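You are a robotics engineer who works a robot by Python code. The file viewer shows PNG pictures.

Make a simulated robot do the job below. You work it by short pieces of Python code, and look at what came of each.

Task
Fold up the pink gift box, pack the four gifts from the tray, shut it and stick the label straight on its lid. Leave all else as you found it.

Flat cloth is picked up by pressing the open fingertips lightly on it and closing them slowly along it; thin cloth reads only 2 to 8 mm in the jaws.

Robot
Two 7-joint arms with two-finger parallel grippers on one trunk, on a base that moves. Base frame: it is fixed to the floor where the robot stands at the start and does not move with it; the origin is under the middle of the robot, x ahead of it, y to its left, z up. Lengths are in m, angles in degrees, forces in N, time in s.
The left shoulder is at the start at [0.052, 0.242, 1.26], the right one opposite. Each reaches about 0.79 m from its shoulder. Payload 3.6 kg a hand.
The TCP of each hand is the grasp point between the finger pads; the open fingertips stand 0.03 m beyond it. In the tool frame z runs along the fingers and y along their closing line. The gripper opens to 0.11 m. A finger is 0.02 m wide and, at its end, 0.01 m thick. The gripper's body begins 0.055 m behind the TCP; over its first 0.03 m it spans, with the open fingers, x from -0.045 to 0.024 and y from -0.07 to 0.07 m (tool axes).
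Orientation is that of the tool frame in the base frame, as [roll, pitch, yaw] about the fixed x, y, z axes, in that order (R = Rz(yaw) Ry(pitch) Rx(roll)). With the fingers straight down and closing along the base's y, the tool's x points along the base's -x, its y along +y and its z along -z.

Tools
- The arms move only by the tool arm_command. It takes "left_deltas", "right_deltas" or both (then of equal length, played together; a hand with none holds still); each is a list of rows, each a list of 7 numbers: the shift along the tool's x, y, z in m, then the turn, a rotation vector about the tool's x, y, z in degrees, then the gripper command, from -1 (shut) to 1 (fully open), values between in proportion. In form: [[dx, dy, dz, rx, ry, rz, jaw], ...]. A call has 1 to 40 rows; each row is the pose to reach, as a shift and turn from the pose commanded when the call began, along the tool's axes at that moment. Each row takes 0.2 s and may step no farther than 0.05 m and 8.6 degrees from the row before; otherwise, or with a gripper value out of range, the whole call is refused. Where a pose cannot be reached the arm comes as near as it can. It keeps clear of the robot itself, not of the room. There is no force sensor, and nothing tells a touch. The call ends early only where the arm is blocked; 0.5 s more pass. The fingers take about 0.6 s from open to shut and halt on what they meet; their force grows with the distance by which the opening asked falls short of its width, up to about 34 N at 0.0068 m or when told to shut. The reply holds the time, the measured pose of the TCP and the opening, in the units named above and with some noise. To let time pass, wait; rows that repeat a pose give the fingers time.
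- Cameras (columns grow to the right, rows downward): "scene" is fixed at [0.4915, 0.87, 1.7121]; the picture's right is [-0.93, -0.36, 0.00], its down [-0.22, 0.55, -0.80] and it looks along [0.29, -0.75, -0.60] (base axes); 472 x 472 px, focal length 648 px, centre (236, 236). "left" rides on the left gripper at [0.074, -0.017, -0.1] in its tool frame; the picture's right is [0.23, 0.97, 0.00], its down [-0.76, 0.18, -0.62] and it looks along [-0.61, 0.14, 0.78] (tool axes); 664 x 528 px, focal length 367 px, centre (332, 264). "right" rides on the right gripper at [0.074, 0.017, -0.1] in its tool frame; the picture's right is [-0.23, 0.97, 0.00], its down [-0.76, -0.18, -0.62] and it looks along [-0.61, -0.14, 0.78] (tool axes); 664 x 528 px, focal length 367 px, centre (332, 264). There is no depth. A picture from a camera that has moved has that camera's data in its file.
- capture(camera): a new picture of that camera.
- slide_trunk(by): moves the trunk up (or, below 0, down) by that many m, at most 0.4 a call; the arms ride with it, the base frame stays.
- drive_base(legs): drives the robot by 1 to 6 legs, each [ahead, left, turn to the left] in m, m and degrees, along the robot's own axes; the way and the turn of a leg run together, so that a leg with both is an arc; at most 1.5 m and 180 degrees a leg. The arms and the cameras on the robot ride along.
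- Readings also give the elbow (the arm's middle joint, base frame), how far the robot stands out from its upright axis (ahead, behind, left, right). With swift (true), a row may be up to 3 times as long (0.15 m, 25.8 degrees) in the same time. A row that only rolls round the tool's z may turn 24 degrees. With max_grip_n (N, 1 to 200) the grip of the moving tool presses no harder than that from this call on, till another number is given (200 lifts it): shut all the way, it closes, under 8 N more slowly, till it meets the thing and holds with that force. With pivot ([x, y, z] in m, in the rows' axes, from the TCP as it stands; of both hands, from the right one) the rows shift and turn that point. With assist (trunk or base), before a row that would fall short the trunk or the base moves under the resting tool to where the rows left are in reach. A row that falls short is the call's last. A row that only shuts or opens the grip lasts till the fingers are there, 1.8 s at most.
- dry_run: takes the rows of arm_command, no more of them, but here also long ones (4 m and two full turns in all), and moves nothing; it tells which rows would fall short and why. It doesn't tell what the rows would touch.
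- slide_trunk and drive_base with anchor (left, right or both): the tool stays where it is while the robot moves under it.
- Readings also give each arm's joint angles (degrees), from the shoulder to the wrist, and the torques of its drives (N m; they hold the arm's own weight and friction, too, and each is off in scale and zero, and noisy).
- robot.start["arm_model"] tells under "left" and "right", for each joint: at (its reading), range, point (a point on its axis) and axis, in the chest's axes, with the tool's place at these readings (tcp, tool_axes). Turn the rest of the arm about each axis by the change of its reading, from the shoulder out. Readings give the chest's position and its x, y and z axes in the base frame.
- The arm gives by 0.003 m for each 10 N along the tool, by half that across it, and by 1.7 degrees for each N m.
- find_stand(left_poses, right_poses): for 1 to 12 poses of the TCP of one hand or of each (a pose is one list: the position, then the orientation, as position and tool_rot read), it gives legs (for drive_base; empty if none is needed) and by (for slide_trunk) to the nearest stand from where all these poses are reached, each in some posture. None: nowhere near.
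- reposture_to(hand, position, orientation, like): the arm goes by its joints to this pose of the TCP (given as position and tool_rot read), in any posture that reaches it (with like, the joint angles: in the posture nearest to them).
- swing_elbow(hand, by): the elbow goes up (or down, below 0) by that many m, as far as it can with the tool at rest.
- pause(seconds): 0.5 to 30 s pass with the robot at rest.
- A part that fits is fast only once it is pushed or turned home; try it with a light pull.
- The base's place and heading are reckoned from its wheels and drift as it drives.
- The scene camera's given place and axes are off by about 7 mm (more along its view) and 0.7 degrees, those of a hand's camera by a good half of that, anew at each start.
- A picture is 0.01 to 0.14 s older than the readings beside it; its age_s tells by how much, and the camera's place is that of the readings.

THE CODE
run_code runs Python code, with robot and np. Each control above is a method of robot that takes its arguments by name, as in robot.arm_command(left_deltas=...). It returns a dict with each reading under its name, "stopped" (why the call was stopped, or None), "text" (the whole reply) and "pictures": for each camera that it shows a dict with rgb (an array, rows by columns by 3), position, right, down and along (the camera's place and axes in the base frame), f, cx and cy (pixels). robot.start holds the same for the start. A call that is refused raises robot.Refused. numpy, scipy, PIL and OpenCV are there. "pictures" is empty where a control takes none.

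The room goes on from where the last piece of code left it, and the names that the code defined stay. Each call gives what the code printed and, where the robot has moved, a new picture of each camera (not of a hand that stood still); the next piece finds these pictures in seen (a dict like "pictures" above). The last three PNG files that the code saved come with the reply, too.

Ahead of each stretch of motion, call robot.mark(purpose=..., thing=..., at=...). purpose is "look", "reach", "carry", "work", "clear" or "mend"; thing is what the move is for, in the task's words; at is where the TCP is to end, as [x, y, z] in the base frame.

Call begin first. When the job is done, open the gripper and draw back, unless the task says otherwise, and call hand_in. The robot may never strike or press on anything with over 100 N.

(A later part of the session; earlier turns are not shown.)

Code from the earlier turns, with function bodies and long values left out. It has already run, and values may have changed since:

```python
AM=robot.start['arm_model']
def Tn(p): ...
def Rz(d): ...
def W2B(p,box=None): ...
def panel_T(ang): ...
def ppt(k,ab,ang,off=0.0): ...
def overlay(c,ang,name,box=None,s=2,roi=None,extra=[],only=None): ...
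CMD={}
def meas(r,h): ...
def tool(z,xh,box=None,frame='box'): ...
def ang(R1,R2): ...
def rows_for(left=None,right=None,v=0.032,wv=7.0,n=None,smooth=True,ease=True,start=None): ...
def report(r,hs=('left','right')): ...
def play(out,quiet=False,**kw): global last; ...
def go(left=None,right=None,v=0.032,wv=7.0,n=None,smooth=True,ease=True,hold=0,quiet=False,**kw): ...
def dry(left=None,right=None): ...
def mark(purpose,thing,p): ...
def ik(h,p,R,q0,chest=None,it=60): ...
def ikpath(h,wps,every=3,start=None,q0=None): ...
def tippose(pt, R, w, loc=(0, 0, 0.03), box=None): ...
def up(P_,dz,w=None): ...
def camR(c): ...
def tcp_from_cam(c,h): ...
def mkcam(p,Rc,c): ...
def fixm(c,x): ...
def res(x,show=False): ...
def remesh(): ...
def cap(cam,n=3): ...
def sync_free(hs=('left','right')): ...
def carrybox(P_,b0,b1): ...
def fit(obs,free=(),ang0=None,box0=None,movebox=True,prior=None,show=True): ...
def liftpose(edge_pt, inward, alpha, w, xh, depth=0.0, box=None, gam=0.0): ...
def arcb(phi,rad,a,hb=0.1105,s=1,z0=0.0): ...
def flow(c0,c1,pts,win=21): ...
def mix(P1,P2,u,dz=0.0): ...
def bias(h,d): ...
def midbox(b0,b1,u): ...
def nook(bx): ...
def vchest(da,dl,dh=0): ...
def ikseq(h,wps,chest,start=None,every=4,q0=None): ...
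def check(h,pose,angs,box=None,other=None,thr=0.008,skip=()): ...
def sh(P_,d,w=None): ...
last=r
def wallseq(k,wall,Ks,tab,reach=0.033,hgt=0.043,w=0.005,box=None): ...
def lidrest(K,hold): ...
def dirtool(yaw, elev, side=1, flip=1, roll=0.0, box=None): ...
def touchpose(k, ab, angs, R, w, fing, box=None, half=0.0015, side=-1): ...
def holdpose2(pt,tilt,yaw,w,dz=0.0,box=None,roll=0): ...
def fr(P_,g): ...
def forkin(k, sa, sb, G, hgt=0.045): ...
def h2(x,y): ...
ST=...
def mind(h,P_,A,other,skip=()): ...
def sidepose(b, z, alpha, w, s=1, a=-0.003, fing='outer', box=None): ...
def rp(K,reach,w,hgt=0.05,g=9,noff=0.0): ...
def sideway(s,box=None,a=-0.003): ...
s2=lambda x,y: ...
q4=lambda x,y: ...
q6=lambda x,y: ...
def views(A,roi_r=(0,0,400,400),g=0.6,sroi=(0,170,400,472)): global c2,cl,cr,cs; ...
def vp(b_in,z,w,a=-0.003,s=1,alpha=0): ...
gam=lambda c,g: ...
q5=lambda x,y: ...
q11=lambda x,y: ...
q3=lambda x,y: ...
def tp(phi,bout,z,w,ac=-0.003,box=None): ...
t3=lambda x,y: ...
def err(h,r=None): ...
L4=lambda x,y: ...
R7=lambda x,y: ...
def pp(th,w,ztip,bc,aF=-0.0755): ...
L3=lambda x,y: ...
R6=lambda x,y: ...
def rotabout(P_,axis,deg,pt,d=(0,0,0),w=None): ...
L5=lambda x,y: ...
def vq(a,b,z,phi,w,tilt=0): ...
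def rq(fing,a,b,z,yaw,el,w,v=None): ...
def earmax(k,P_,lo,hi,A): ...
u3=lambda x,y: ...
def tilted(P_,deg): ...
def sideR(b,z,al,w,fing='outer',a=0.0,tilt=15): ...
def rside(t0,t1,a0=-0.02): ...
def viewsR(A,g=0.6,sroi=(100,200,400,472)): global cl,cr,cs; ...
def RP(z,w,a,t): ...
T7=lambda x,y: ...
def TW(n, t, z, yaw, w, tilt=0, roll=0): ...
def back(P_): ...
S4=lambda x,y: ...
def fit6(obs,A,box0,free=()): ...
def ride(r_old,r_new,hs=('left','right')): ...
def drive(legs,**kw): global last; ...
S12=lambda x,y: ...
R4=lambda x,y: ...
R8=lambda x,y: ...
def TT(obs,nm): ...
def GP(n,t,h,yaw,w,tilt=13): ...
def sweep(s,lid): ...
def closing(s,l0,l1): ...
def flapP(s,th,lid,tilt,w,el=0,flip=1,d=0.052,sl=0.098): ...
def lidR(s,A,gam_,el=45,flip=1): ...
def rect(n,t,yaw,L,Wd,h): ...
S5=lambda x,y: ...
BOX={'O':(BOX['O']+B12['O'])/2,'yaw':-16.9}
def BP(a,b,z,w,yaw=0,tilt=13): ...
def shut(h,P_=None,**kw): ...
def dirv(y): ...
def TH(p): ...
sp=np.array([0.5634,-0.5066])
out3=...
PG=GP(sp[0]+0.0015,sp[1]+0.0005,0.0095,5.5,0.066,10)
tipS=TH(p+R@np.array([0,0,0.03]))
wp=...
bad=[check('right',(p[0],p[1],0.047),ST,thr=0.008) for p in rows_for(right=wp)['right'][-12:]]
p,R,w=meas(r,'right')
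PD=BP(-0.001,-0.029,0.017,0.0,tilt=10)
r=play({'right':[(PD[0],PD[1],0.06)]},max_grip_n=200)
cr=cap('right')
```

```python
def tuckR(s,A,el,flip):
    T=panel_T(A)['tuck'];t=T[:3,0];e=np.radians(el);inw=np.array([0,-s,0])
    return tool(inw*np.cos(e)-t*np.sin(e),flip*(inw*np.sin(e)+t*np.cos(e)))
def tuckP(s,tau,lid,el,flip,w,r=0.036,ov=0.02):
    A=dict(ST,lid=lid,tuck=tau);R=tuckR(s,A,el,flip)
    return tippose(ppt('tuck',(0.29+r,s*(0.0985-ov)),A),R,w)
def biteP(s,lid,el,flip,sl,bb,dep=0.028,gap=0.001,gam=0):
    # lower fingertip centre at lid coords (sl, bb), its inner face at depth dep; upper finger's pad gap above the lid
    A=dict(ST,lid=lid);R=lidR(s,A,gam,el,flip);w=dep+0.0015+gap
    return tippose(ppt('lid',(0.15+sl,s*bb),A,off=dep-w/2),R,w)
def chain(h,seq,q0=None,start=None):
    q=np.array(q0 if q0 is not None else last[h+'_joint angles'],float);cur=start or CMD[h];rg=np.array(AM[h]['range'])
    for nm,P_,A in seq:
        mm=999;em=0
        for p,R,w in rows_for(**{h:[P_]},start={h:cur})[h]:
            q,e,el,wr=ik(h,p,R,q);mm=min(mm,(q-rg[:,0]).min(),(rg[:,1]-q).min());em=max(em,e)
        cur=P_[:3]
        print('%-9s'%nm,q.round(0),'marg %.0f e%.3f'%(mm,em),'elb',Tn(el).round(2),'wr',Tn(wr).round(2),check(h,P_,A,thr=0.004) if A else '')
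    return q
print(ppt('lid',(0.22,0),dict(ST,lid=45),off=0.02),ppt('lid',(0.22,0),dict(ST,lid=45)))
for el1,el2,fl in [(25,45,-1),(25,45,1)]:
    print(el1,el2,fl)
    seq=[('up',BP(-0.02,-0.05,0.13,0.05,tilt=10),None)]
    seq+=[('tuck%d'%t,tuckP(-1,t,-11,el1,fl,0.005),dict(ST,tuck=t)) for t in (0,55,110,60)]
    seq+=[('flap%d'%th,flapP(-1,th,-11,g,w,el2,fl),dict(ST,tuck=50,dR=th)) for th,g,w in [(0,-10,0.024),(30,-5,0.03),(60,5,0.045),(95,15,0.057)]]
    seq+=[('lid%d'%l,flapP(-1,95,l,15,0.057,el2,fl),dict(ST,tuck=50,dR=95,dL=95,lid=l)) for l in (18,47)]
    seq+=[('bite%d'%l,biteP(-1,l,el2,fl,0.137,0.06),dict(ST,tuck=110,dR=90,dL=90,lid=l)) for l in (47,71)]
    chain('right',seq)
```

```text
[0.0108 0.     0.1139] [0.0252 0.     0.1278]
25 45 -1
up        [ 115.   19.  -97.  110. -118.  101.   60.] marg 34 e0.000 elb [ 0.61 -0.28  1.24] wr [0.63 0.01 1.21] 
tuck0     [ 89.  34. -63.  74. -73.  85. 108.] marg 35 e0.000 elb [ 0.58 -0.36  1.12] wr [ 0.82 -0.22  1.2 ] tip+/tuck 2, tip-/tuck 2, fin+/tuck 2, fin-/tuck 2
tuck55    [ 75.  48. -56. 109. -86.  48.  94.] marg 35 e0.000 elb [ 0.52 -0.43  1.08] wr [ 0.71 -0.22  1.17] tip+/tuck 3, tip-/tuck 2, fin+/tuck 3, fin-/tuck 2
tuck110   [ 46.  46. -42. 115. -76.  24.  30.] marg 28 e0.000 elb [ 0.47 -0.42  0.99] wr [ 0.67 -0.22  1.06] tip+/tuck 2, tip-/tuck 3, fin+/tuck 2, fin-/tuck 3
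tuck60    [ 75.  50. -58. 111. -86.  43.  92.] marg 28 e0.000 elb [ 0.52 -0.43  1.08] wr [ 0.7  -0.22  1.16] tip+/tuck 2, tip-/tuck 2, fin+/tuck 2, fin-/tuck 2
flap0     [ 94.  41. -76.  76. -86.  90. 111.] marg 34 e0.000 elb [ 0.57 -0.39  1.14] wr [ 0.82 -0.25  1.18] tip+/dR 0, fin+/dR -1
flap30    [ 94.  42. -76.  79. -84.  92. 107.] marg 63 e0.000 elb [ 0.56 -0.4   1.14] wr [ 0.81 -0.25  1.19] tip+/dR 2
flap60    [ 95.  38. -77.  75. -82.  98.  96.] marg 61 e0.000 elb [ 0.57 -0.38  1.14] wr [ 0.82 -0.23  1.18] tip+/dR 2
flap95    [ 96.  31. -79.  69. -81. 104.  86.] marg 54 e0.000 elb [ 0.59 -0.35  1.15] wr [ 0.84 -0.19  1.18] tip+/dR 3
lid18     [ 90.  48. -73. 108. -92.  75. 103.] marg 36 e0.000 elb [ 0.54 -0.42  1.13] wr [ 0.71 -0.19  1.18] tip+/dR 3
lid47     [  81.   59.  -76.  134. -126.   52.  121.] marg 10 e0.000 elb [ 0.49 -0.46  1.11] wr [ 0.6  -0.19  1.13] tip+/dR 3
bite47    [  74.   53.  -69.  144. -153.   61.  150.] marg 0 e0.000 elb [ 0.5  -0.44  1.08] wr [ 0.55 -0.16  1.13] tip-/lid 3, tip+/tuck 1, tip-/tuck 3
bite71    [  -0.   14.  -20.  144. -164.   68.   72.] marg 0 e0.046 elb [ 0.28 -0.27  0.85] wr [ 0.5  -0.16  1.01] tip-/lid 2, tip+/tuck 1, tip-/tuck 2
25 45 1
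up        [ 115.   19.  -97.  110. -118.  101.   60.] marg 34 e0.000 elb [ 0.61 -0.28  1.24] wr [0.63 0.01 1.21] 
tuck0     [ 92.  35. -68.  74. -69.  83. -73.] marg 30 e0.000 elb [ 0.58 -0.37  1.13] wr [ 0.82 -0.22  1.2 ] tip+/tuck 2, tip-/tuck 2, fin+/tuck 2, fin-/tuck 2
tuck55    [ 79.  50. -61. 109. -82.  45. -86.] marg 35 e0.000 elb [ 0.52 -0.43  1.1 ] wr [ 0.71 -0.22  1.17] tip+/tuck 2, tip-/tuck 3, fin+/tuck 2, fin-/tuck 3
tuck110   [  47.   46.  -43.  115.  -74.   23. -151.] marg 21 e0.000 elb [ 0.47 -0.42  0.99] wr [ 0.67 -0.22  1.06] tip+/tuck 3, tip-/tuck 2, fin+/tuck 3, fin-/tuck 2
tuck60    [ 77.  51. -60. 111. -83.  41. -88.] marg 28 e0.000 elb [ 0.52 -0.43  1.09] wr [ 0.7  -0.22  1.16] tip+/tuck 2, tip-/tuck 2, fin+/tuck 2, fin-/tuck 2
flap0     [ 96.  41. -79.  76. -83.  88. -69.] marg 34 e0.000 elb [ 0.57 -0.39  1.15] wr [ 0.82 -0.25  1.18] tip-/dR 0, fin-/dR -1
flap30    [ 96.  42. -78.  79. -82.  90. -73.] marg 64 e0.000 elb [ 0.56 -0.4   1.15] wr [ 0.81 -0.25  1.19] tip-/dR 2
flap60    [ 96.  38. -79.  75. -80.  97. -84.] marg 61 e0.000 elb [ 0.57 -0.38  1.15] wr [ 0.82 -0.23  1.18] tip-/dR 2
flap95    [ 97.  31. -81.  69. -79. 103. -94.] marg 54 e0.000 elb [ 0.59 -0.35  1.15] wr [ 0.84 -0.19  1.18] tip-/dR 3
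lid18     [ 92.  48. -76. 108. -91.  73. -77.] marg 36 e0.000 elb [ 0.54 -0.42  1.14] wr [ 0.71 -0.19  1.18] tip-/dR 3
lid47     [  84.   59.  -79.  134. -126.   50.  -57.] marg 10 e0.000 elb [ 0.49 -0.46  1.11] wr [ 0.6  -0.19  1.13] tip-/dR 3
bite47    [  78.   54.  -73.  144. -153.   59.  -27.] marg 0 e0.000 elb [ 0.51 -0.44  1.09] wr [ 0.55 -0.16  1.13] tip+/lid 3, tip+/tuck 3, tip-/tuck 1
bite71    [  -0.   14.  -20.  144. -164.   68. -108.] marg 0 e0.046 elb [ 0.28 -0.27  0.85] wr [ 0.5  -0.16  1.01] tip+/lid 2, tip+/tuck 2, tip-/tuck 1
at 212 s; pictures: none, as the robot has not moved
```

```python
print([ (k,last[k]) for k in last if k not in ('text','pictures') and 'joint' not in k])
for el1,el2,el3,fl in [(25,25,20,1),(30,30,10,1)]:
    print(el1,el2,fl)
    seq=[('up',BP(-0.02,-0.05,0.13,0.05,tilt=10),None)]
    seq+=[('tuck%d'%t,tuckP(-1,t,-11,el1,fl,0.005),None) for t in (0,55,110,60)]
    seq+=[('flap%d'%th,flapP(-1,th,-11,g,w,el2,fl),dict(ST,tuck=50,dR=th)) for th,g,w in [(0,-10,0.024),(30,-5,0.03),(60,5,0.045),(95,15,0.057)]]
    seq+=[('lid%d'%l,flapP(-1,95,l,15,0.057,el2,fl),dict(ST,tuck=50,dR=95,dL=95,lid=l)) for l in (18,47)]
    seq+=[('bite%d'%l,biteP(-1,l,el3,fl,0.139,0.07),dict(ST,tuck=110,dR=90,dL=90,lid=l)) for l in (47,71)]
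    chain('right',seq)
print('left')
seq=[('flap%d'%th,flapP(1,th,-11,g,w,45,-1),dict(ST,tuck=50,dL=th)) for th,g,w in [(0,-10,0.024),(30,-5,0.03),(60,5,0.045),(95,15,0.057)]]
seq+=[('lid%d'%l,flapP(1,95,l,15,0.057,45,-1),dict(ST,tuck=50,dR=95,dL=95,lid=l)) for l in (18,47,70)]
chain('left',seq);
```

```text
[('stopped', None), ('time_s', 212.3), ('left_position', [0.8631, 0.0188, 1.0455]), ('left_tool_rot', [-161.7, 41.1, 95.5]), ('left_opening', 0.0251), ('left_elbow', [0.6636, 0.2942, 1.1503]), ('right_position', [0.6621, -0.1763, 0.9112]), ('right_tool_rot', [-179.7, -9.9, -17.0]), ('right_opening', 0.0603), ('right_elbow', [0.5164, -0.4242, 1.1666]), ('trunk travel left (down, up)', [-0.276, 0.487]), ('robot x, y, heading', [0.2296, -0.036, -16.9]), ('stands out', [0.66, 0.323, 0.509, 0.347]), ('chest position', [0.2885, -0.0538, 1.1632]), ('chest axes', [[0.9426, -0.2869, -0.1709], [0.2912, 0.9567, -0.0001], [0.1635, -0.0496, 0.9853]])]
25 25 1
up        [ 115.   19.  -97.  110. -118.  101.   60.] marg 34 e0.000 elb [ 0.61 -0.28  1.24] wr [0.63 0.01 1.21] 
tuck0     [ 92.  35. -68.  74. -69.  83. -73.] marg 30 e0.000 elb [ 0.58 -0.37  1.13] wr [ 0.82 -0.22  1.2 ] 
tuck55    [ 79.  50. -61. 109. -82.  45. -86.] marg 35 e0.000 elb [ 0.52 -0.43  1.1 ] wr [ 0.71 -0.22  1.17] 
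tuck110   [  47.   46.  -43.  115.  -74.   23. -151.] marg 21 e0.000 elb [ 0.47 -0.42  0.99] wr [ 0.67 -0.22  1.06] 
tuck60    [ 77.  51. -60. 111. -83.  41. -88.] marg 28 e0.000 elb [ 0.52 -0.43  1.09] wr [ 0.7  -0.22  1.16] 
flap0     [ 82.  47. -67.  81. -69.  74. -73.] marg 34 e0.000 elb [ 0.54 -0.42  1.1 ] wr [ 0.8  -0.29  1.13] tip-/dR -0, fin-/dR -1
flap30    [ 81.  47. -67.  83. -68.  78. -77.] marg 61 e0.000 elb [ 0.53 -0.42  1.1 ] wr [ 0.79 -0.29  1.13] tip-/dR 3
flap60    [ 83.  43. -68.  77. -67.  88. -88.] marg 63 e0.000 elb [ 0.55 -0.4   1.1 ] wr [ 0.81 -0.27  1.12] tip-/dR 2
flap95    [ 85.  35. -71.  69. -67.  97. -97.] marg 58 e0.000 elb [ 0.58 -0.36  1.1 ] wr [ 0.84 -0.23  1.12] tip-/dR 2
lid18     [ 78.  48. -65. 100. -73.  72. -97.] marg 44 e0.000 elb [ 0.53 -0.42  1.09] wr [ 0.74 -0.23  1.13] tip-/dR 2
lid47     [  67.   59.  -65.  121.  -85.   47. -101.] marg 23 e0.000 elb [ 0.47 -0.46  1.07] wr [ 0.65 -0.23  1.09] tip-/dR 2
bite47    [ 60.  61. -62. 131. -87.  26. -84.] marg 13 e0.000 elb [ 0.45 -0.47  1.06] wr [ 0.6  -0.22  1.08] tip+/lid 2, fin+/lid 2, tip+/tuck 2, tip-/tuck 1, fin+/tuck 2
bite71    [  40.   61.  -59.  132.  -80.   12. -122.] marg 11 e0.000 elb [ 0.41 -0.47  1.02] wr [ 0.56 -0.22  1.  ] tip+/lid 2, fin+/lid 2, tip+/tuck 2, tip-/tuck 1, fin+/tuck 3
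30 30 1
up        [ 115.   19.  -97.  110. -118.  101.   60.] marg 34 e0.000 elb [ 0.61 -0.28  1.24] wr [0.63 0.01 1.21] 
tuck0     [ 96.  34. -71.  73. -71.  86. -72.] marg 31 e0.000 elb [ 0.59 -0.36  1.15] wr [ 0.83 -0.21  1.22] 
tuck55    [ 84.  51. -66. 112. -90.  44. -76.] marg 32 e0.000 elb [ 0.52 -0.43  1.11] wr [ 0.7  -0.21  1.18] 
tuck110   [  66.   55.  -70.  119. -114.   -3.  -91.] marg 24 e0.000 elb [ 0.48 -0.45  1.06] wr [ 0.65 -0.21  1.06] 
tuck60    [ 82.  52. -65. 114. -93.  40. -76.] marg 24 e0.000 elb [ 0.52 -0.44  1.11] wr [ 0.69 -0.21  1.17] 
flap0     [ 85.  46. -70.  80. -73.  77. -72.] marg 31 e0.000 elb [ 0.54 -0.41  1.11] wr [ 0.8  -0.29  1.14] tip-/dR -0, fin-/dR -2
flap30    [ 85.  47. -70.  82. -71.  81. -75.] marg 62 e0.000 elb [ 0.54 -0.42  1.11] wr [ 0.8  -0.28  1.14] tip-/dR 2
flap60    [ 86.  42. -71.  77. -70.  90. -86.] marg 63 e0.000 elb [ 0.56 -0.4   1.11] wr [ 0.81 -0.27  1.14] tip-/dR 2
flap95    [ 88.  34. -73.  70. -70.  98. -96.] marg 57 e0.000 elb [ 0.58 -0.36  1.11] wr [ 0.84 -0.23  1.13] tip-/dR 2
lid18     [ 81.  49. -68. 102. -77.  71. -92.] marg 42 e0.000 elb [ 0.53 -0.43  1.1 ] wr [ 0.73 -0.23  1.14] tip-/dR 2
lid47     [ 72.  60. -69. 124. -94.  44. -90.] marg 20 e0.000 elb [ 0.48 -0.46  1.08] wr [ 0.64 -0.23  1.1 ] tip-/dR 2
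bite47    [  51.   57.  -54.  123.  -61.   34. -117.] marg 20 e0.000 elb [ 0.45 -0.46  1.03] wr [ 0.63 -0.23  1.05] tip+/lid 3, fin+/lid 3, tip+/tuck 3, tip-/tuck 1, fin+/tuck 3, fin-/tuck 3, fin+/dR 3
bite71    [  31.   54.  -45.  124.  -62.   33. -152.] marg 20 e0.000 elb [ 0.4  -0.45  0.98] wr [ 0.6  -0.23  0.99] tip+/lid 2, fin+/lid 2, tip+/tuck 2, tip-/tuck 1, fin+/tuck 2, fin-/tuck 3, fin-/oR 3, fin-/rR 3, fin-/iR 3, fin+/dR 3
left
flap0     [ 94.  45. -76.  74. 151. -94. -19.] marg 8 e0.000 elb [0.55 0.47 1.14] wr [0.82 0.36 1.18] tip-/dL 0, fin-/dL -1
flap30    [ 93.  46. -74.  77. 154. -97. -20.] marg 10 e0.000 elb [0.55 0.48 1.14] wr [0.81 0.36 1.19] tip-/dL 2
flap60    [  92.   42.  -71.   74.  159. -106.  -23.] marg 5 e0.000 elb [0.56 0.46 1.13] wr [0.82 0.35 1.18] tip-/dL 2
flap95    [  91.   35.  -69.   69.  164. -114.  -24.] marg 0 e0.000 elb [0.58 0.43 1.13] wr [0.84 0.31 1.18] tip-/dL 2
lid18     [ 77.  50. -56. 108. 131. -88. -34.] marg 5 e0.000 elb [0.52 0.5  1.09] wr [0.71 0.31 1.18] tip-/dL 2
lid47     [ 56.  62. -47. 133.  93. -62. -44.] marg 11 e0.000 elb [0.44 0.54 1.06] wr [0.6  0.31 1.13] tip-/dL 2
lid70     [ 31.  65. -42. 141.  49. -40. -50.] marg 3 e0.000 elb [0.38 0.55 1.03] wr [0.54 0.31 1.05] tip-/eFL -4, tip-/oL -5, fin-/oL 4, tip-/iL -3, tip-/dL 2
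at 212 s; pictures: none, as the robot has not moved
```

```python
T0=tuckP(-1,0,-11,25,1,0.03)
TP=tuckP(-1,0,-11,25,1,0.03,r=0.036+0.019,ov=-0.02)
P1=up(CMD['right'],0.045);P2=BP(-0.008,-0.04,0.115,0.055,tilt=10)
def midpose(Pa,Pb,u,tip,w):
    R=mix(Pa,Pb,u)[1];return tippose(tip,R,w)
wp=[P1,P2,midpose(P2,TP,0.35,(0.0,-0.085,0.185),0.045),midpose(P2,TP,0.75,(0.045,-0.125,0.25),0.035),midpose(P2,TP,0.97,(0.095,-0.127,0.272),0.03),TP]
print(W2B(TP[0]+TP[1]@np.array([0,0,0.03])),ang(P2[1],TP[1]))
for p in rows_for(right=wp)['right']: print(W2B(p[0]).round(3),check('right',p,ST,other=CMD['left'],thr=0.02))
ikpath('right',wp);dry(right=wp+[T0]+[tuckP(-1,t,-11,25,1,0.005) for t in (30,60,90,110)])
dry(left=[flapP(1,th,-11,g,w,45,-1) for th,g,w in [(0,-10,0.024),(30,-5,0.03),(60,5,0.045),(95,15,0.057)]]+[flapP(1,95,l,15,0.057,45,-1) for l in (5,18,32,47)])
```

```text
[ 0.1144 -0.1185  0.2682] 97.71948271795996
[-0.006 -0.029  0.064] cam/lid 15
[-0.006 -0.029  0.094] 
[-0.01  -0.035  0.127] 
[-0.014 -0.042  0.15 ] 
[-0.014 -0.052  0.167] 
[-0.014 -0.064  0.18 ] 
[-0.013 -0.076  0.192] 
[-0.01  -0.088  0.203] 
[-0.007 -0.1    0.214] 
[-0.002 -0.11   0.225] 
[ 0.005 -0.12   0.236] 
[ 0.014 -0.13   0.246] 
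[ 0.024 -0.138  0.256] 
[ 0.035 -0.145  0.264] 
[ 0.046 -0.151  0.271] 
[ 0.062 -0.155  0.278] 
[ 0.081 -0.157  0.284] 
[ 0.102 -0.152  0.284] 
[ 0.117 -0.146  0.281] 
0 [ 103.   14. -102.  103. -127.   93.   64.] e0.000 elbow [ 0.62 -0.25  1.17] wrist [0.65 0.03 1.11]
3 [ 113.   18.  -97.  108. -120.   98.   59.] e0.000 elbow [ 0.61 -0.28  1.23] wrist [0.64 0.01 1.2 ]
6 [ 113.   33.  -91.  119. -117.   88.   46.] e0.000 elbow [ 0.58 -0.36  1.22] wrist [ 0.63 -0.07  1.23]
9 [ 109.   47.  -84.  121. -107.   75.   23.] e0.000 elbow [ 0.54 -0.42  1.2 ] wrist [ 0.64 -0.15  1.24]
12 [103.  54. -77. 113. -88.  68. -10.] e0.000 elbow [ 0.52 -0.44  1.18] wrist [ 0.68 -0.22  1.25]
15 [ 97.  51. -71.  96. -72.  75. -48.] e0.000 elbow [ 0.53 -0.43  1.16] wrist [ 0.75 -0.26  1.24]
18 [ 95.  38. -70.  71. -67.  89. -78.] e0.000 elbow [ 0.57 -0.38  1.15] wrist [ 0.83 -0.26  1.22]
every row is in reach
every row is in reach
at 212 s; pictures: scene
```

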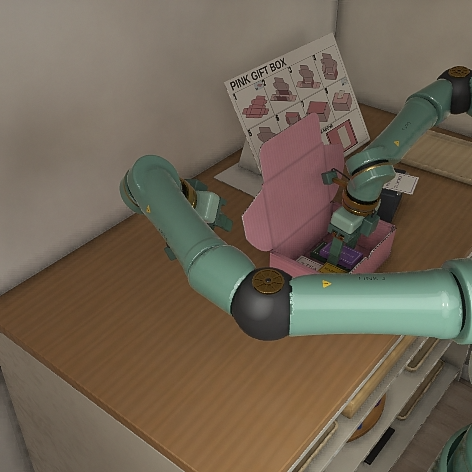

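```python
mark('reach',"the lid's tuck flap",T0[0])
r=go(right=wp,v=0.036)
cr=cap('right');cl=cap('left');cs=cap('scene')
overlay(cr,ST,'a.png',s=2);overlay(cl,ST,'b.png',s=2);overlay(cs,ST,'c.png',s=4,roi=(200,70,450,320))
```

```text
t 216.5 rows 18
left box [0.128  0.2142 0.1838] err(box) [-1.7 -1.9 -0.9] rot 0.2 w 0.0251 q [96.6, 45.1, -79.3, 66.2, 158.0, -100.6, -22.8] tq [17.28, -0.21, 6.53, 0.42, 0.62, 0.57, -0.18]
right box [ 0.1143 -0.1497  0.2843] err(box) [-2.8 -4.   3.6] rot 0.5 w 0.0301 q [94.3, 38.9, -67.2, 72.2, -68.4, 89.7, -77.0] tq [16.86, 0.09, 6.34, 1.02, 0.71, -0.09, 0.13]
at 217 s; pictures: scene, right, a.png, b.png, c.png
```

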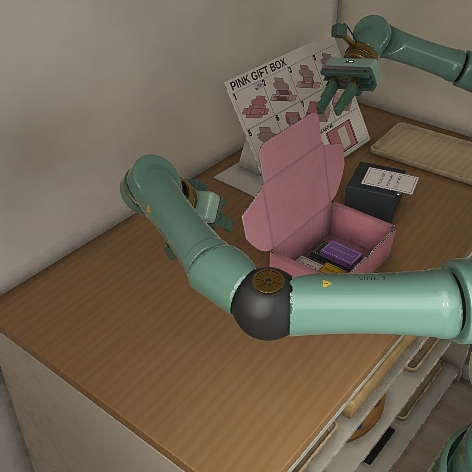

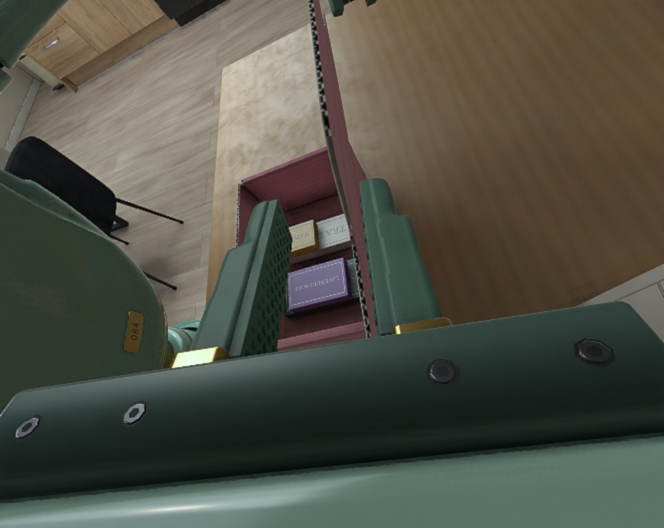

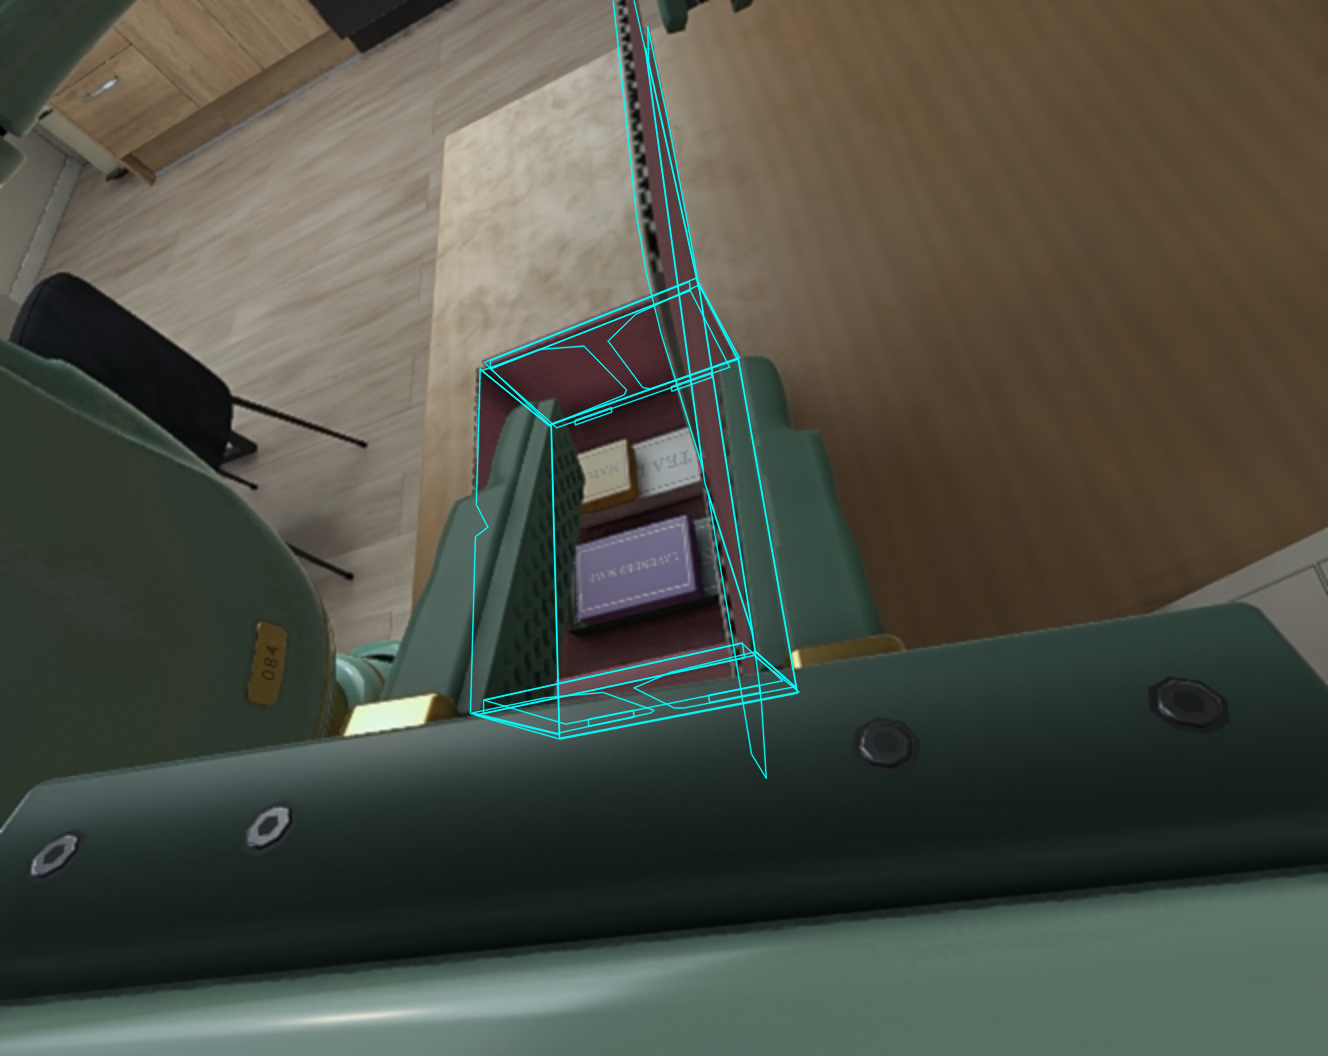

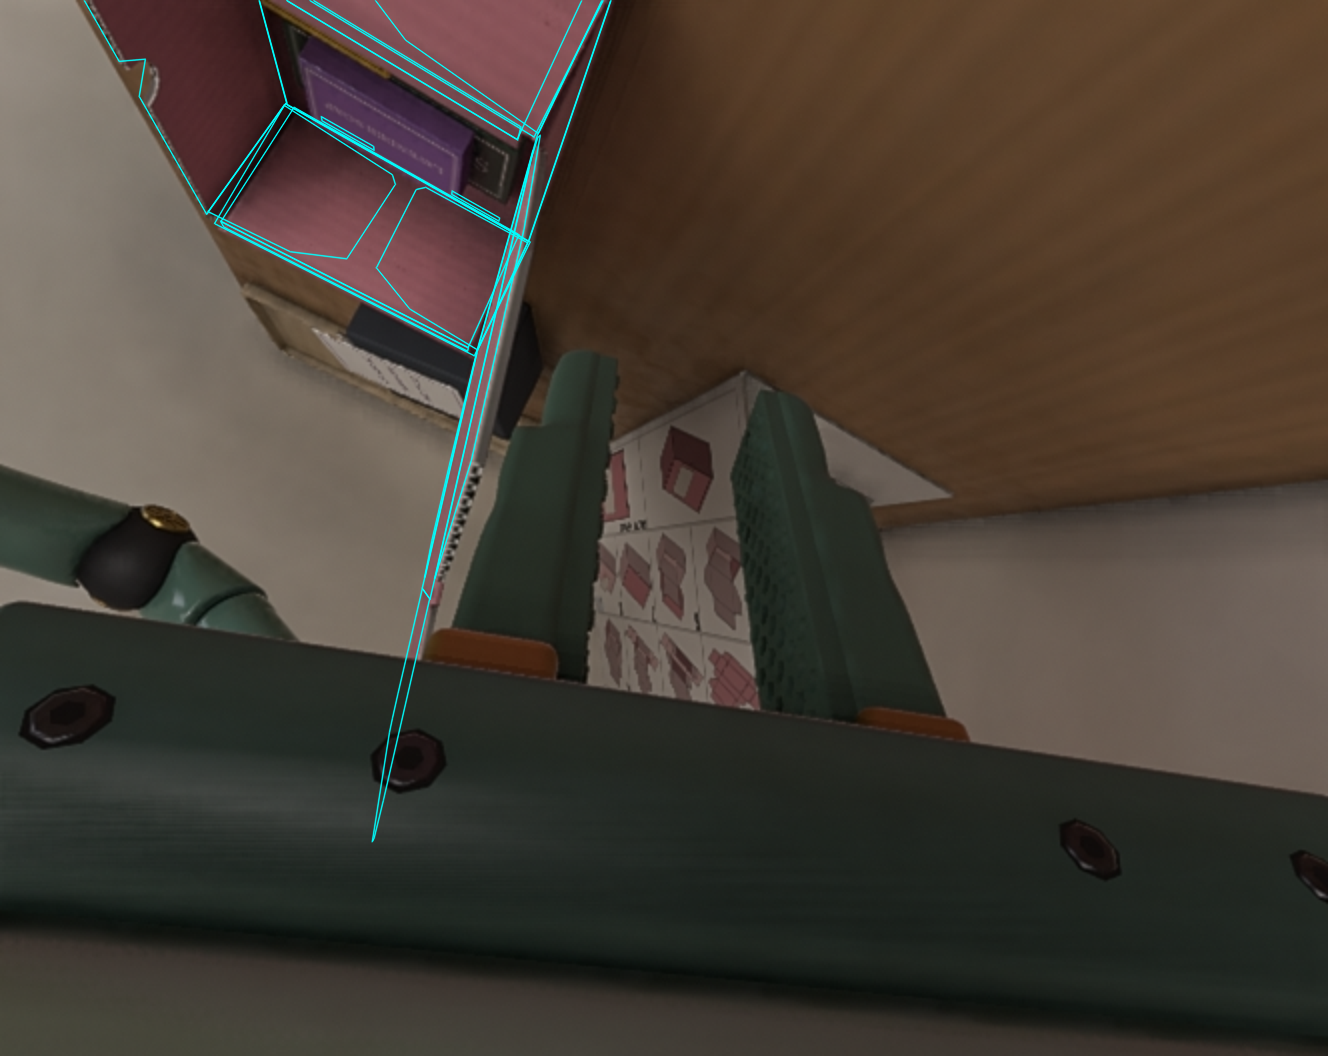

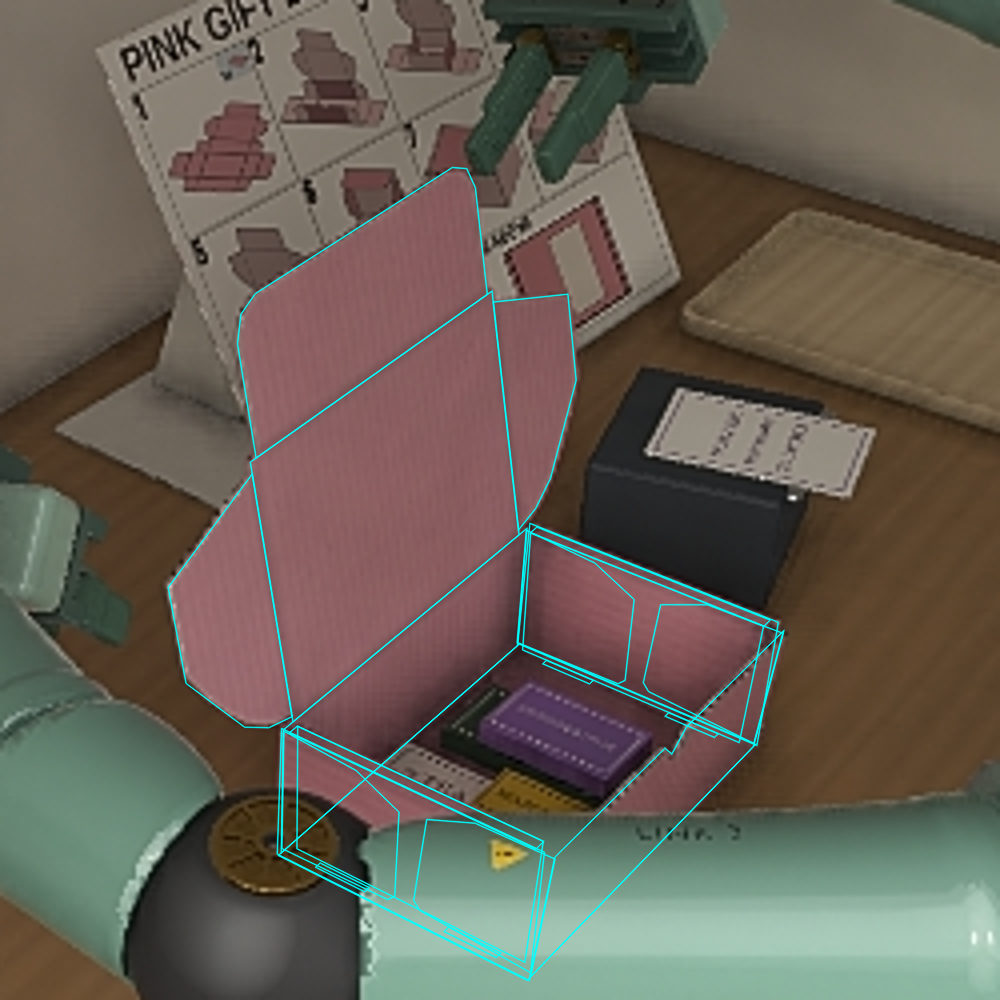

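```python
ST['lid']=-11.5
ER=np.array([-0.002,-0.003,0.0025]);EL=np.array([-0.0017,-0.0019,-0.001])
cR=lambda P_: sh(P_,-ER);cL=lambda P_: sh(P_,-EL)
for th,g,w in [(0,-10,0.024),(30,-5,0.03),(60,5,0.045),(95,15,0.057),(95,15,0.054)]:
    P_=flapP(1,th,-11.5,g,w,45,-1);print(th,check('left',P_,dict(ST,dL=th,tuck=108),thr=0.012))
    T=np.linalg.inv(panel_T(ST)['lid'])
    for f in(1,-1):
        C=np.array([[x,f*y,0.03] for x in(-.01,.01) for y in (w/2,w/2+.01)])@P_[1].T+P_[0]
        print('   ',f,[(T@np.r_[W2B(c),1])[:3].round(3).tolist() for c in C])
L0=sh(cL(flapP(1,0,-11.5,-10,0.024,45,-1)),(0.007,0,0))
T0=cR(tuckP(-1,0,-11.5,25,1,0.03))
print(W2B(CMD['left'][0]),W2B(L0[0]),ang(CMD['left'][1],L0[1]))
for p in rows_for(left=[L0],n=4)['left']: print(check('left',p,ST,thr=0.008))
```

```text
0 tip-/dL 0, fin-/dL -1
    1 [[0.252, 0.15, -0.039], [0.252, 0.151, -0.049], [0.237, 0.164, -0.036], [0.237, 0.165, -0.046]]
    -1 [[0.252, 0.145, -0.015], [0.252, 0.144, -0.005], [0.237, 0.159, -0.013], [0.237, 0.158, -0.003]]
30 tip-/dL 2, fin-/dL 7
    1 [[0.252, 0.146, -0.019], [0.252, 0.147, -0.029], [0.237, 0.16, -0.018], [0.237, 0.161, -0.028]]
    -1 [[0.252, 0.143, 0.011], [0.252, 0.142, 0.021], [0.237, 0.157, 0.012], [0.237, 0.156, 0.022]]
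60 tip-/dL 2
    1 [[0.252, 0.126, -0.01], [0.252, 0.125, -0.02], [0.237, 0.14, -0.012], [0.237, 0.139, -0.022]]
    -1 [[0.252, 0.129, 0.034], [0.252, 0.13, 0.044], [0.237, 0.144, 0.033], [0.237, 0.144, 0.043]]
95 tip+/lid 4, fin+/lid 9, tip+/dL 9, tip-/dL 2, fin+/dL 9
    1 [[0.252, 0.085, -0.004], [0.252, 0.083, -0.014], [0.237, 0.099, -0.008], [0.237, 0.096, -0.018]]
    -1 [[0.252, 0.1, 0.051], [0.252, 0.103, 0.061], [0.237, 0.114, 0.047], [0.237, 0.116, 0.057]]
95 tip+/lid 2, fin+/lid 6, tip+/dL 6, tip-/dL 2, fin+/dL 6
    1 [[0.252, 0.086, -0.001], [0.252, 0.083, -0.011], [0.237, 0.1, -0.005], [0.237, 0.097, -0.015]]
    -1 [[0.252, 0.1, 0.051], [0.252, 0.103, 0.061], [0.237, 0.114, 0.047], [0.237, 0.116, 0.057]]
[0.1296 0.2161 0.1847] [0.129  0.1773 0.1867] 1.1403991251717516


fin-/dL 7
fin-/dL 3
at 217 s; pictures: none, as the robot has not moved
```

```python
L0=sh(L0,(0.002,0,0))
mark('reach',"the lid's tuck flap and left dust flap",T0[0])
r=go(left=[L0],right=[T0],v=0.022,quiet=True)
r=shut('right',max_grip_n=8);report(r)
cr=cap('right');cl=cap('left');cs=cap('scene')
overlay(cr,ST,'a.png',s=2,only=['lid','tuck','dR','dL']);overlay(cl,ST,'b.png',s=2,only=['lid','tuck','dR','dL']);overlay(cs,ST,'c.png',s=4,roi=(200,70,450,320))
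```

```text
left box [0.1296 0.1747 0.1863] err(box) [-1.4 -2.6 -0.4] rot 0.3 w 0.0251 q [94.7, 42.2, -75.2, 69.9, 152.3, -96.9, -18.8] tq [17.53, 0.26, 6.55, 0.49, 0.56, 0.64, -0.18]
right box [ 0.1146 -0.1062  0.2637] err(box) [-2.1 -3.5  4.5] rot 0.3 w 0.0021 q [93.2, 35.1, -69.3, 73.8, -67.0, 82.6, -72.6] tq [17.0, -0.9, 5.9, 0.54, 0.58, 0.04, 0.06]
at 220 s; pictures: scene, right, left, a.png, b.png, c.png
```

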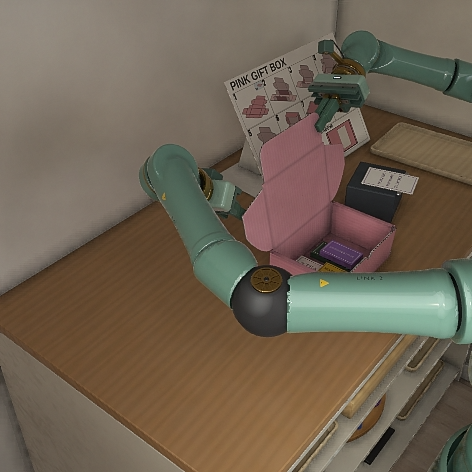

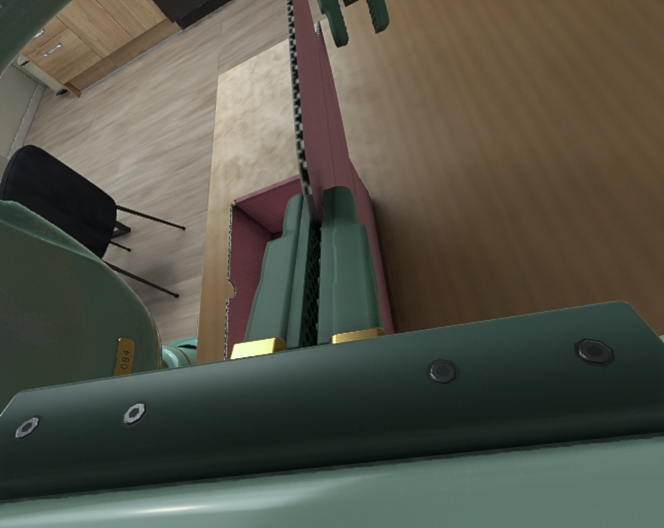

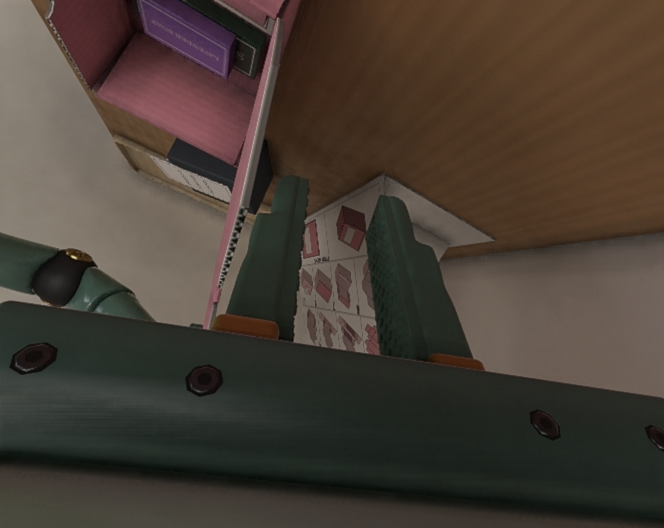

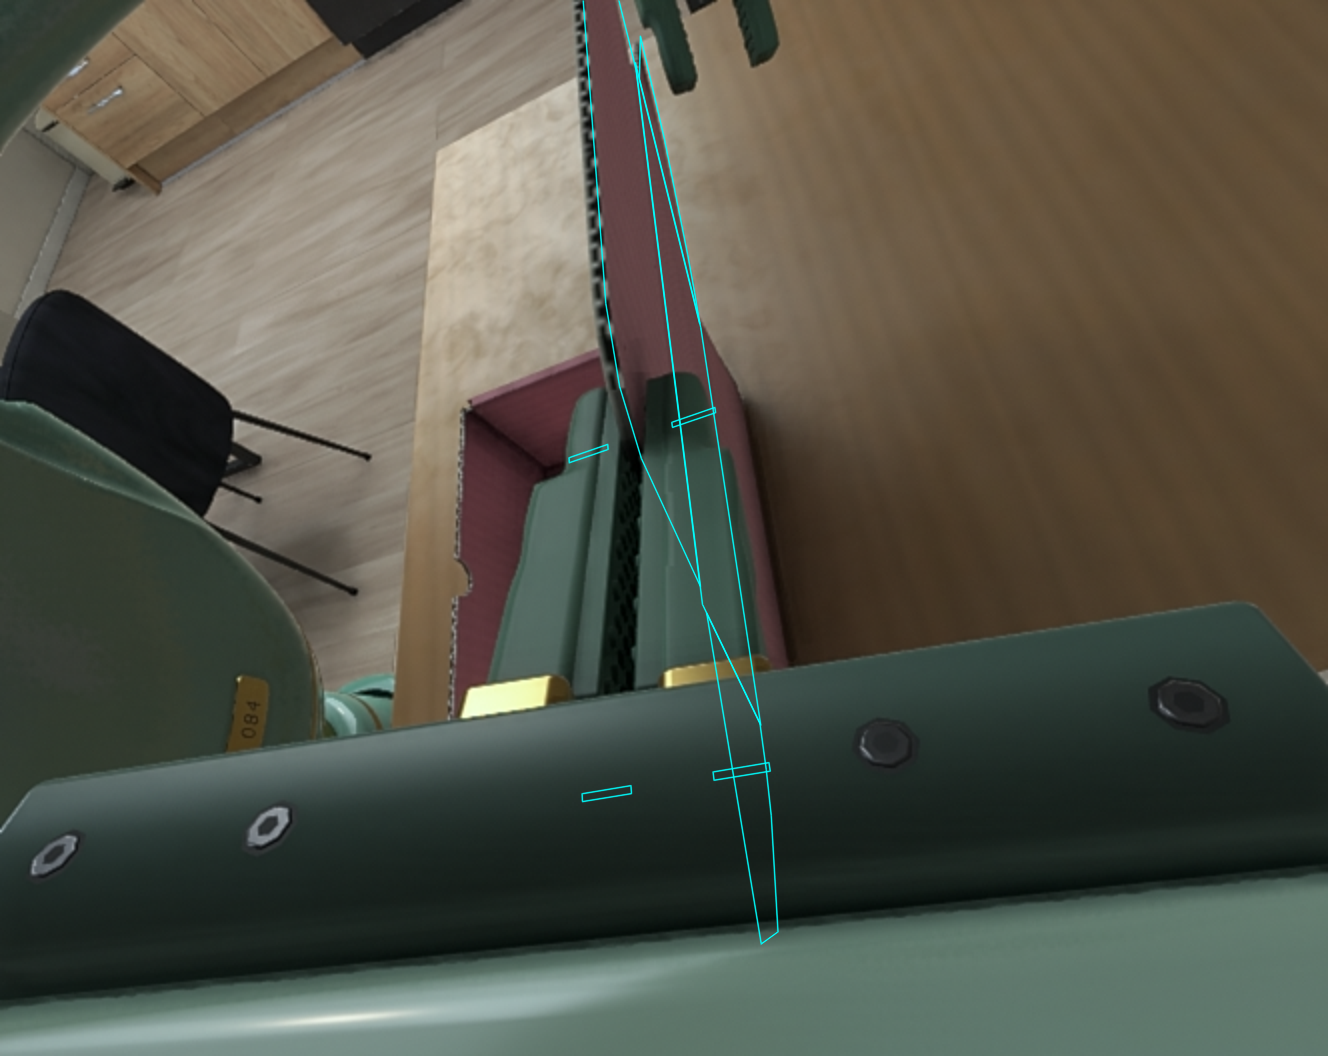

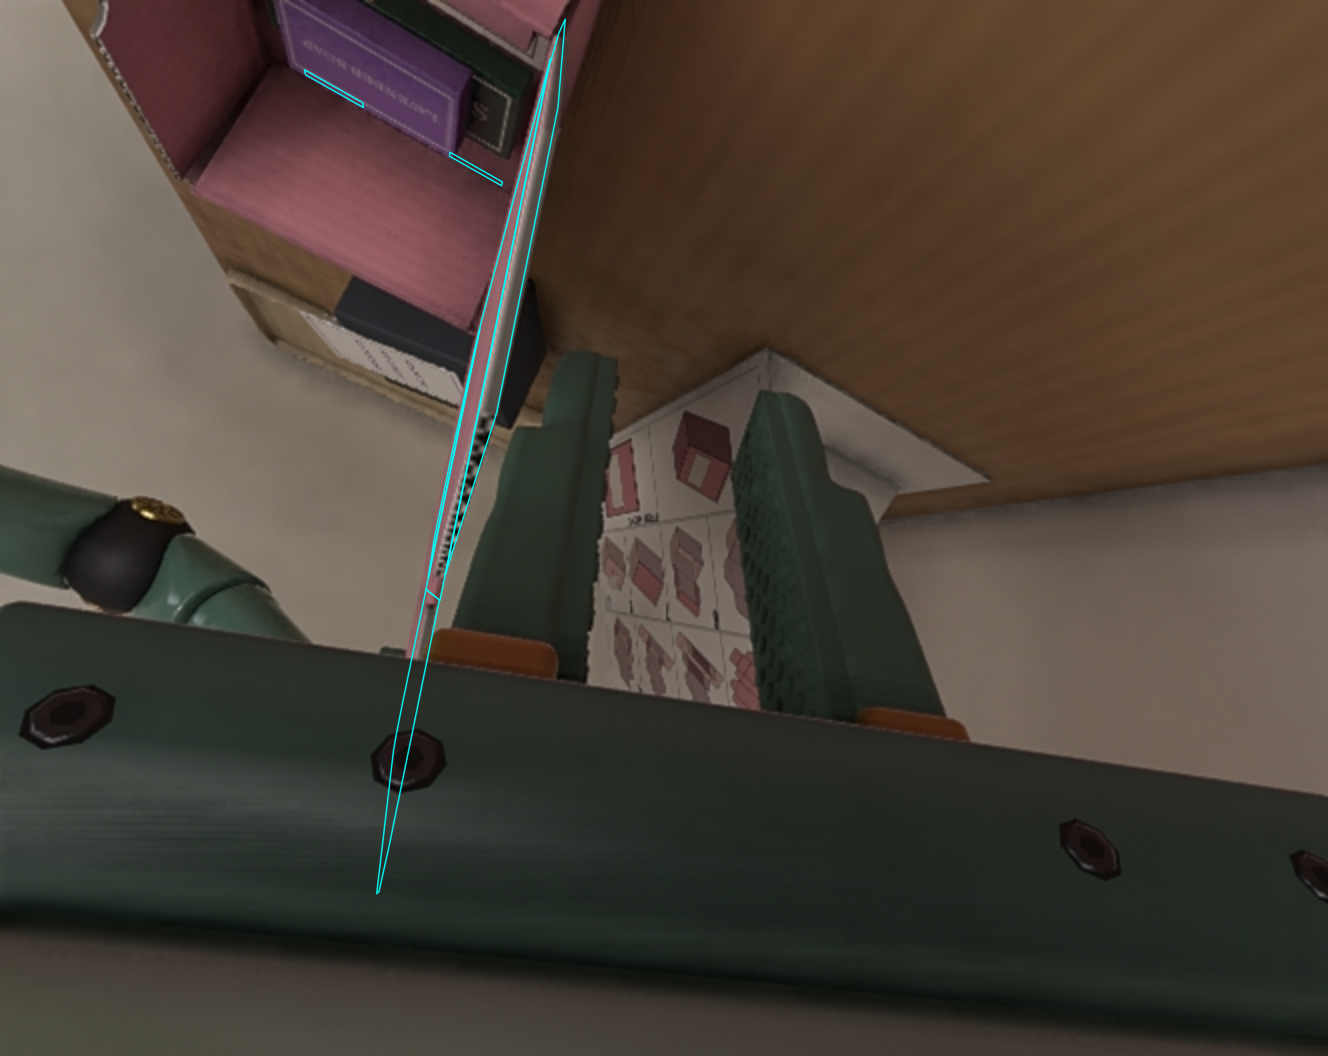

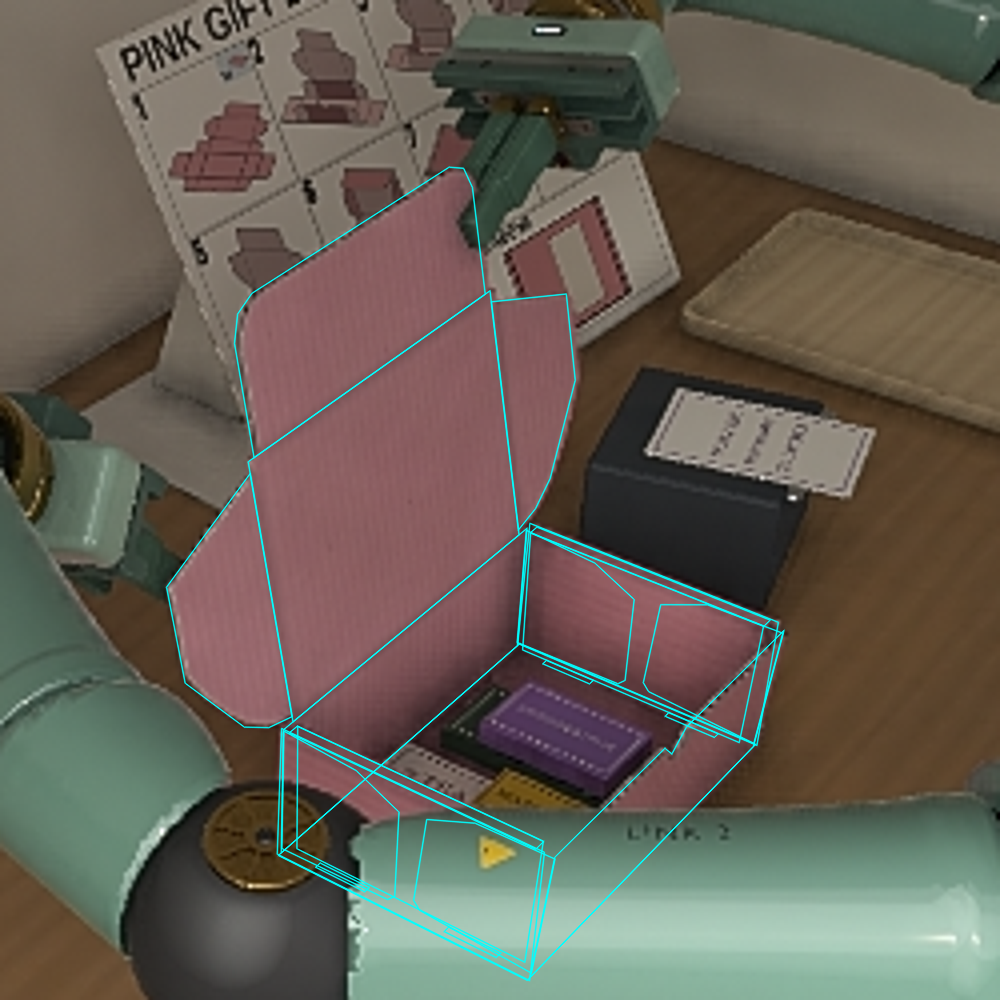

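```python
pm,Rm_,_=meas(last,'right');e0=np.array([-0.0021,-0.0035,0.0038])
PA=(CMD['right'][0]+Rz(BOX['yaw'])@err('right')/1000,CMD['right'][1],0.0)
cre=ppt('tuck',(0.29,0),ST)
def rollP(t): return sh(rotabout(PA,(0,-1,0),t,cre),-e0)
def sweepP(s,th,lid,el,fl):
    g=np.interp(th,[0,30,60,95],[-10,-5,5,15]);w=np.interp(th,[0,30,60,95],[0.025,0.031,0.045,0.056])
    return flapP(s,th,lid,g,w,el,fl)
taus=np.r_[np.cumsum([4]+[7.5]*13+[4.5,2]),104,97,89.5,82,74.5,67,62];print(taus)
ths=np.r_[0,6,14,22,30,38,46,54,62,70,78,85,91,95];ths=np.r_[ths,[95]*(len(taus)-len(ths))]
out={'right':[rollP(t) for t in taus],'left':[cL(sweepP(1,th,-11.5,45,-1)) for th in ths]}
for t,th,a,b in zip(taus,ths,out['right'],out['left']):
    A=dict(ST,tuck=t,dL=th);print(t,th,check('right',sh(a,e0,0.003),A,thr=0.008,skip=('tuck',)),'|',check('left',sh(b,EL),A,thr=0.008,skip=('dL',)))
```

```text
[  4.   11.5  19.   26.5  34.   41.5  49.   56.5  64.   71.5  79.   86.5  94.  101.5 106.  108.  104.   97.   89.5  82.   74.5  67.   62. ]
4.0 0  | 
11.5 6  | 
19.0 14  | 
26.5 22  | 
34.0 30  | 
41.5 38  | 
49.0 46  | 
56.5 54  | 
64.0 62  | 
71.5 70  | 
79.0 78  | tip+/lid 5
86.5 85  | tip+/lid 4
94.0 91  | tip+/lid 4
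101.5 95  | tip+/lid 4, fin+/lid 8
106.0 95  | tip+/lid 4, fin+/lid 8
108.0 95  | tip+/lid 4, fin+/lid 8
104.0 95  | tip+/lid 4, fin+/lid 8
97.0 95  | tip+/lid 4, fin+/lid 8
89.5 95  | tip+/lid 4, fin+/lid 8
82.0 95  | tip+/lid 4, fin+/lid 8
74.5 95  | tip+/lid 4, fin+/lid 8
67.0 95  | tip+/lid 4, fin+/lid 8
62.0 95  | tip+/lid 4, fin+/lid 8
at 220 s; pictures: none, as the robot has not moved
```

```python
mark('work',"the lid's tuck flap and left dust flap",out['right'][15][0])
r=play({h:out[h][:16] for h in out})
A=dict(ST,tuck=108,dL=95)
cr=cap('right');cl=cap('left');cs=cap('scene')
overlay(cr,A,'a.png',s=2,only=['lid','tuck','dR','dL','F','oR','rR']);overlay(cl,A,'b.png',s=2,only=['lid','tuck','dR','dL','oL','rL']);overlay(cs,A,'c.png',s=4,roi=(200,70,450,320))
```

```text
t 224.0 rows 16
left box [0.0837 0.1201 0.1937] err(box) [-0.8 -2.  -1.3] rot 0.3 w 0.0558 q [90.8, 34.1, -68.7, 68.0, 164.1, -115.1, -23.1] tq [18.48, 1.0, 6.29, 1.15, 0.66, 0.66, -0.18]
right box [ 0.055  -0.1046  0.2118] err(box) [-0.9 -2.   6.7] rot 0.8 w 0.0027 q [49.7, 47.5, -45.3, 115.6, -74.5, 21.4, -146.6] tq [11.04, 3.08, 5.24, 1.92, 0.08, -0.25, 0.03]
at 224 s; pictures: scene, right, left, a.png, b.png, c.png
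```

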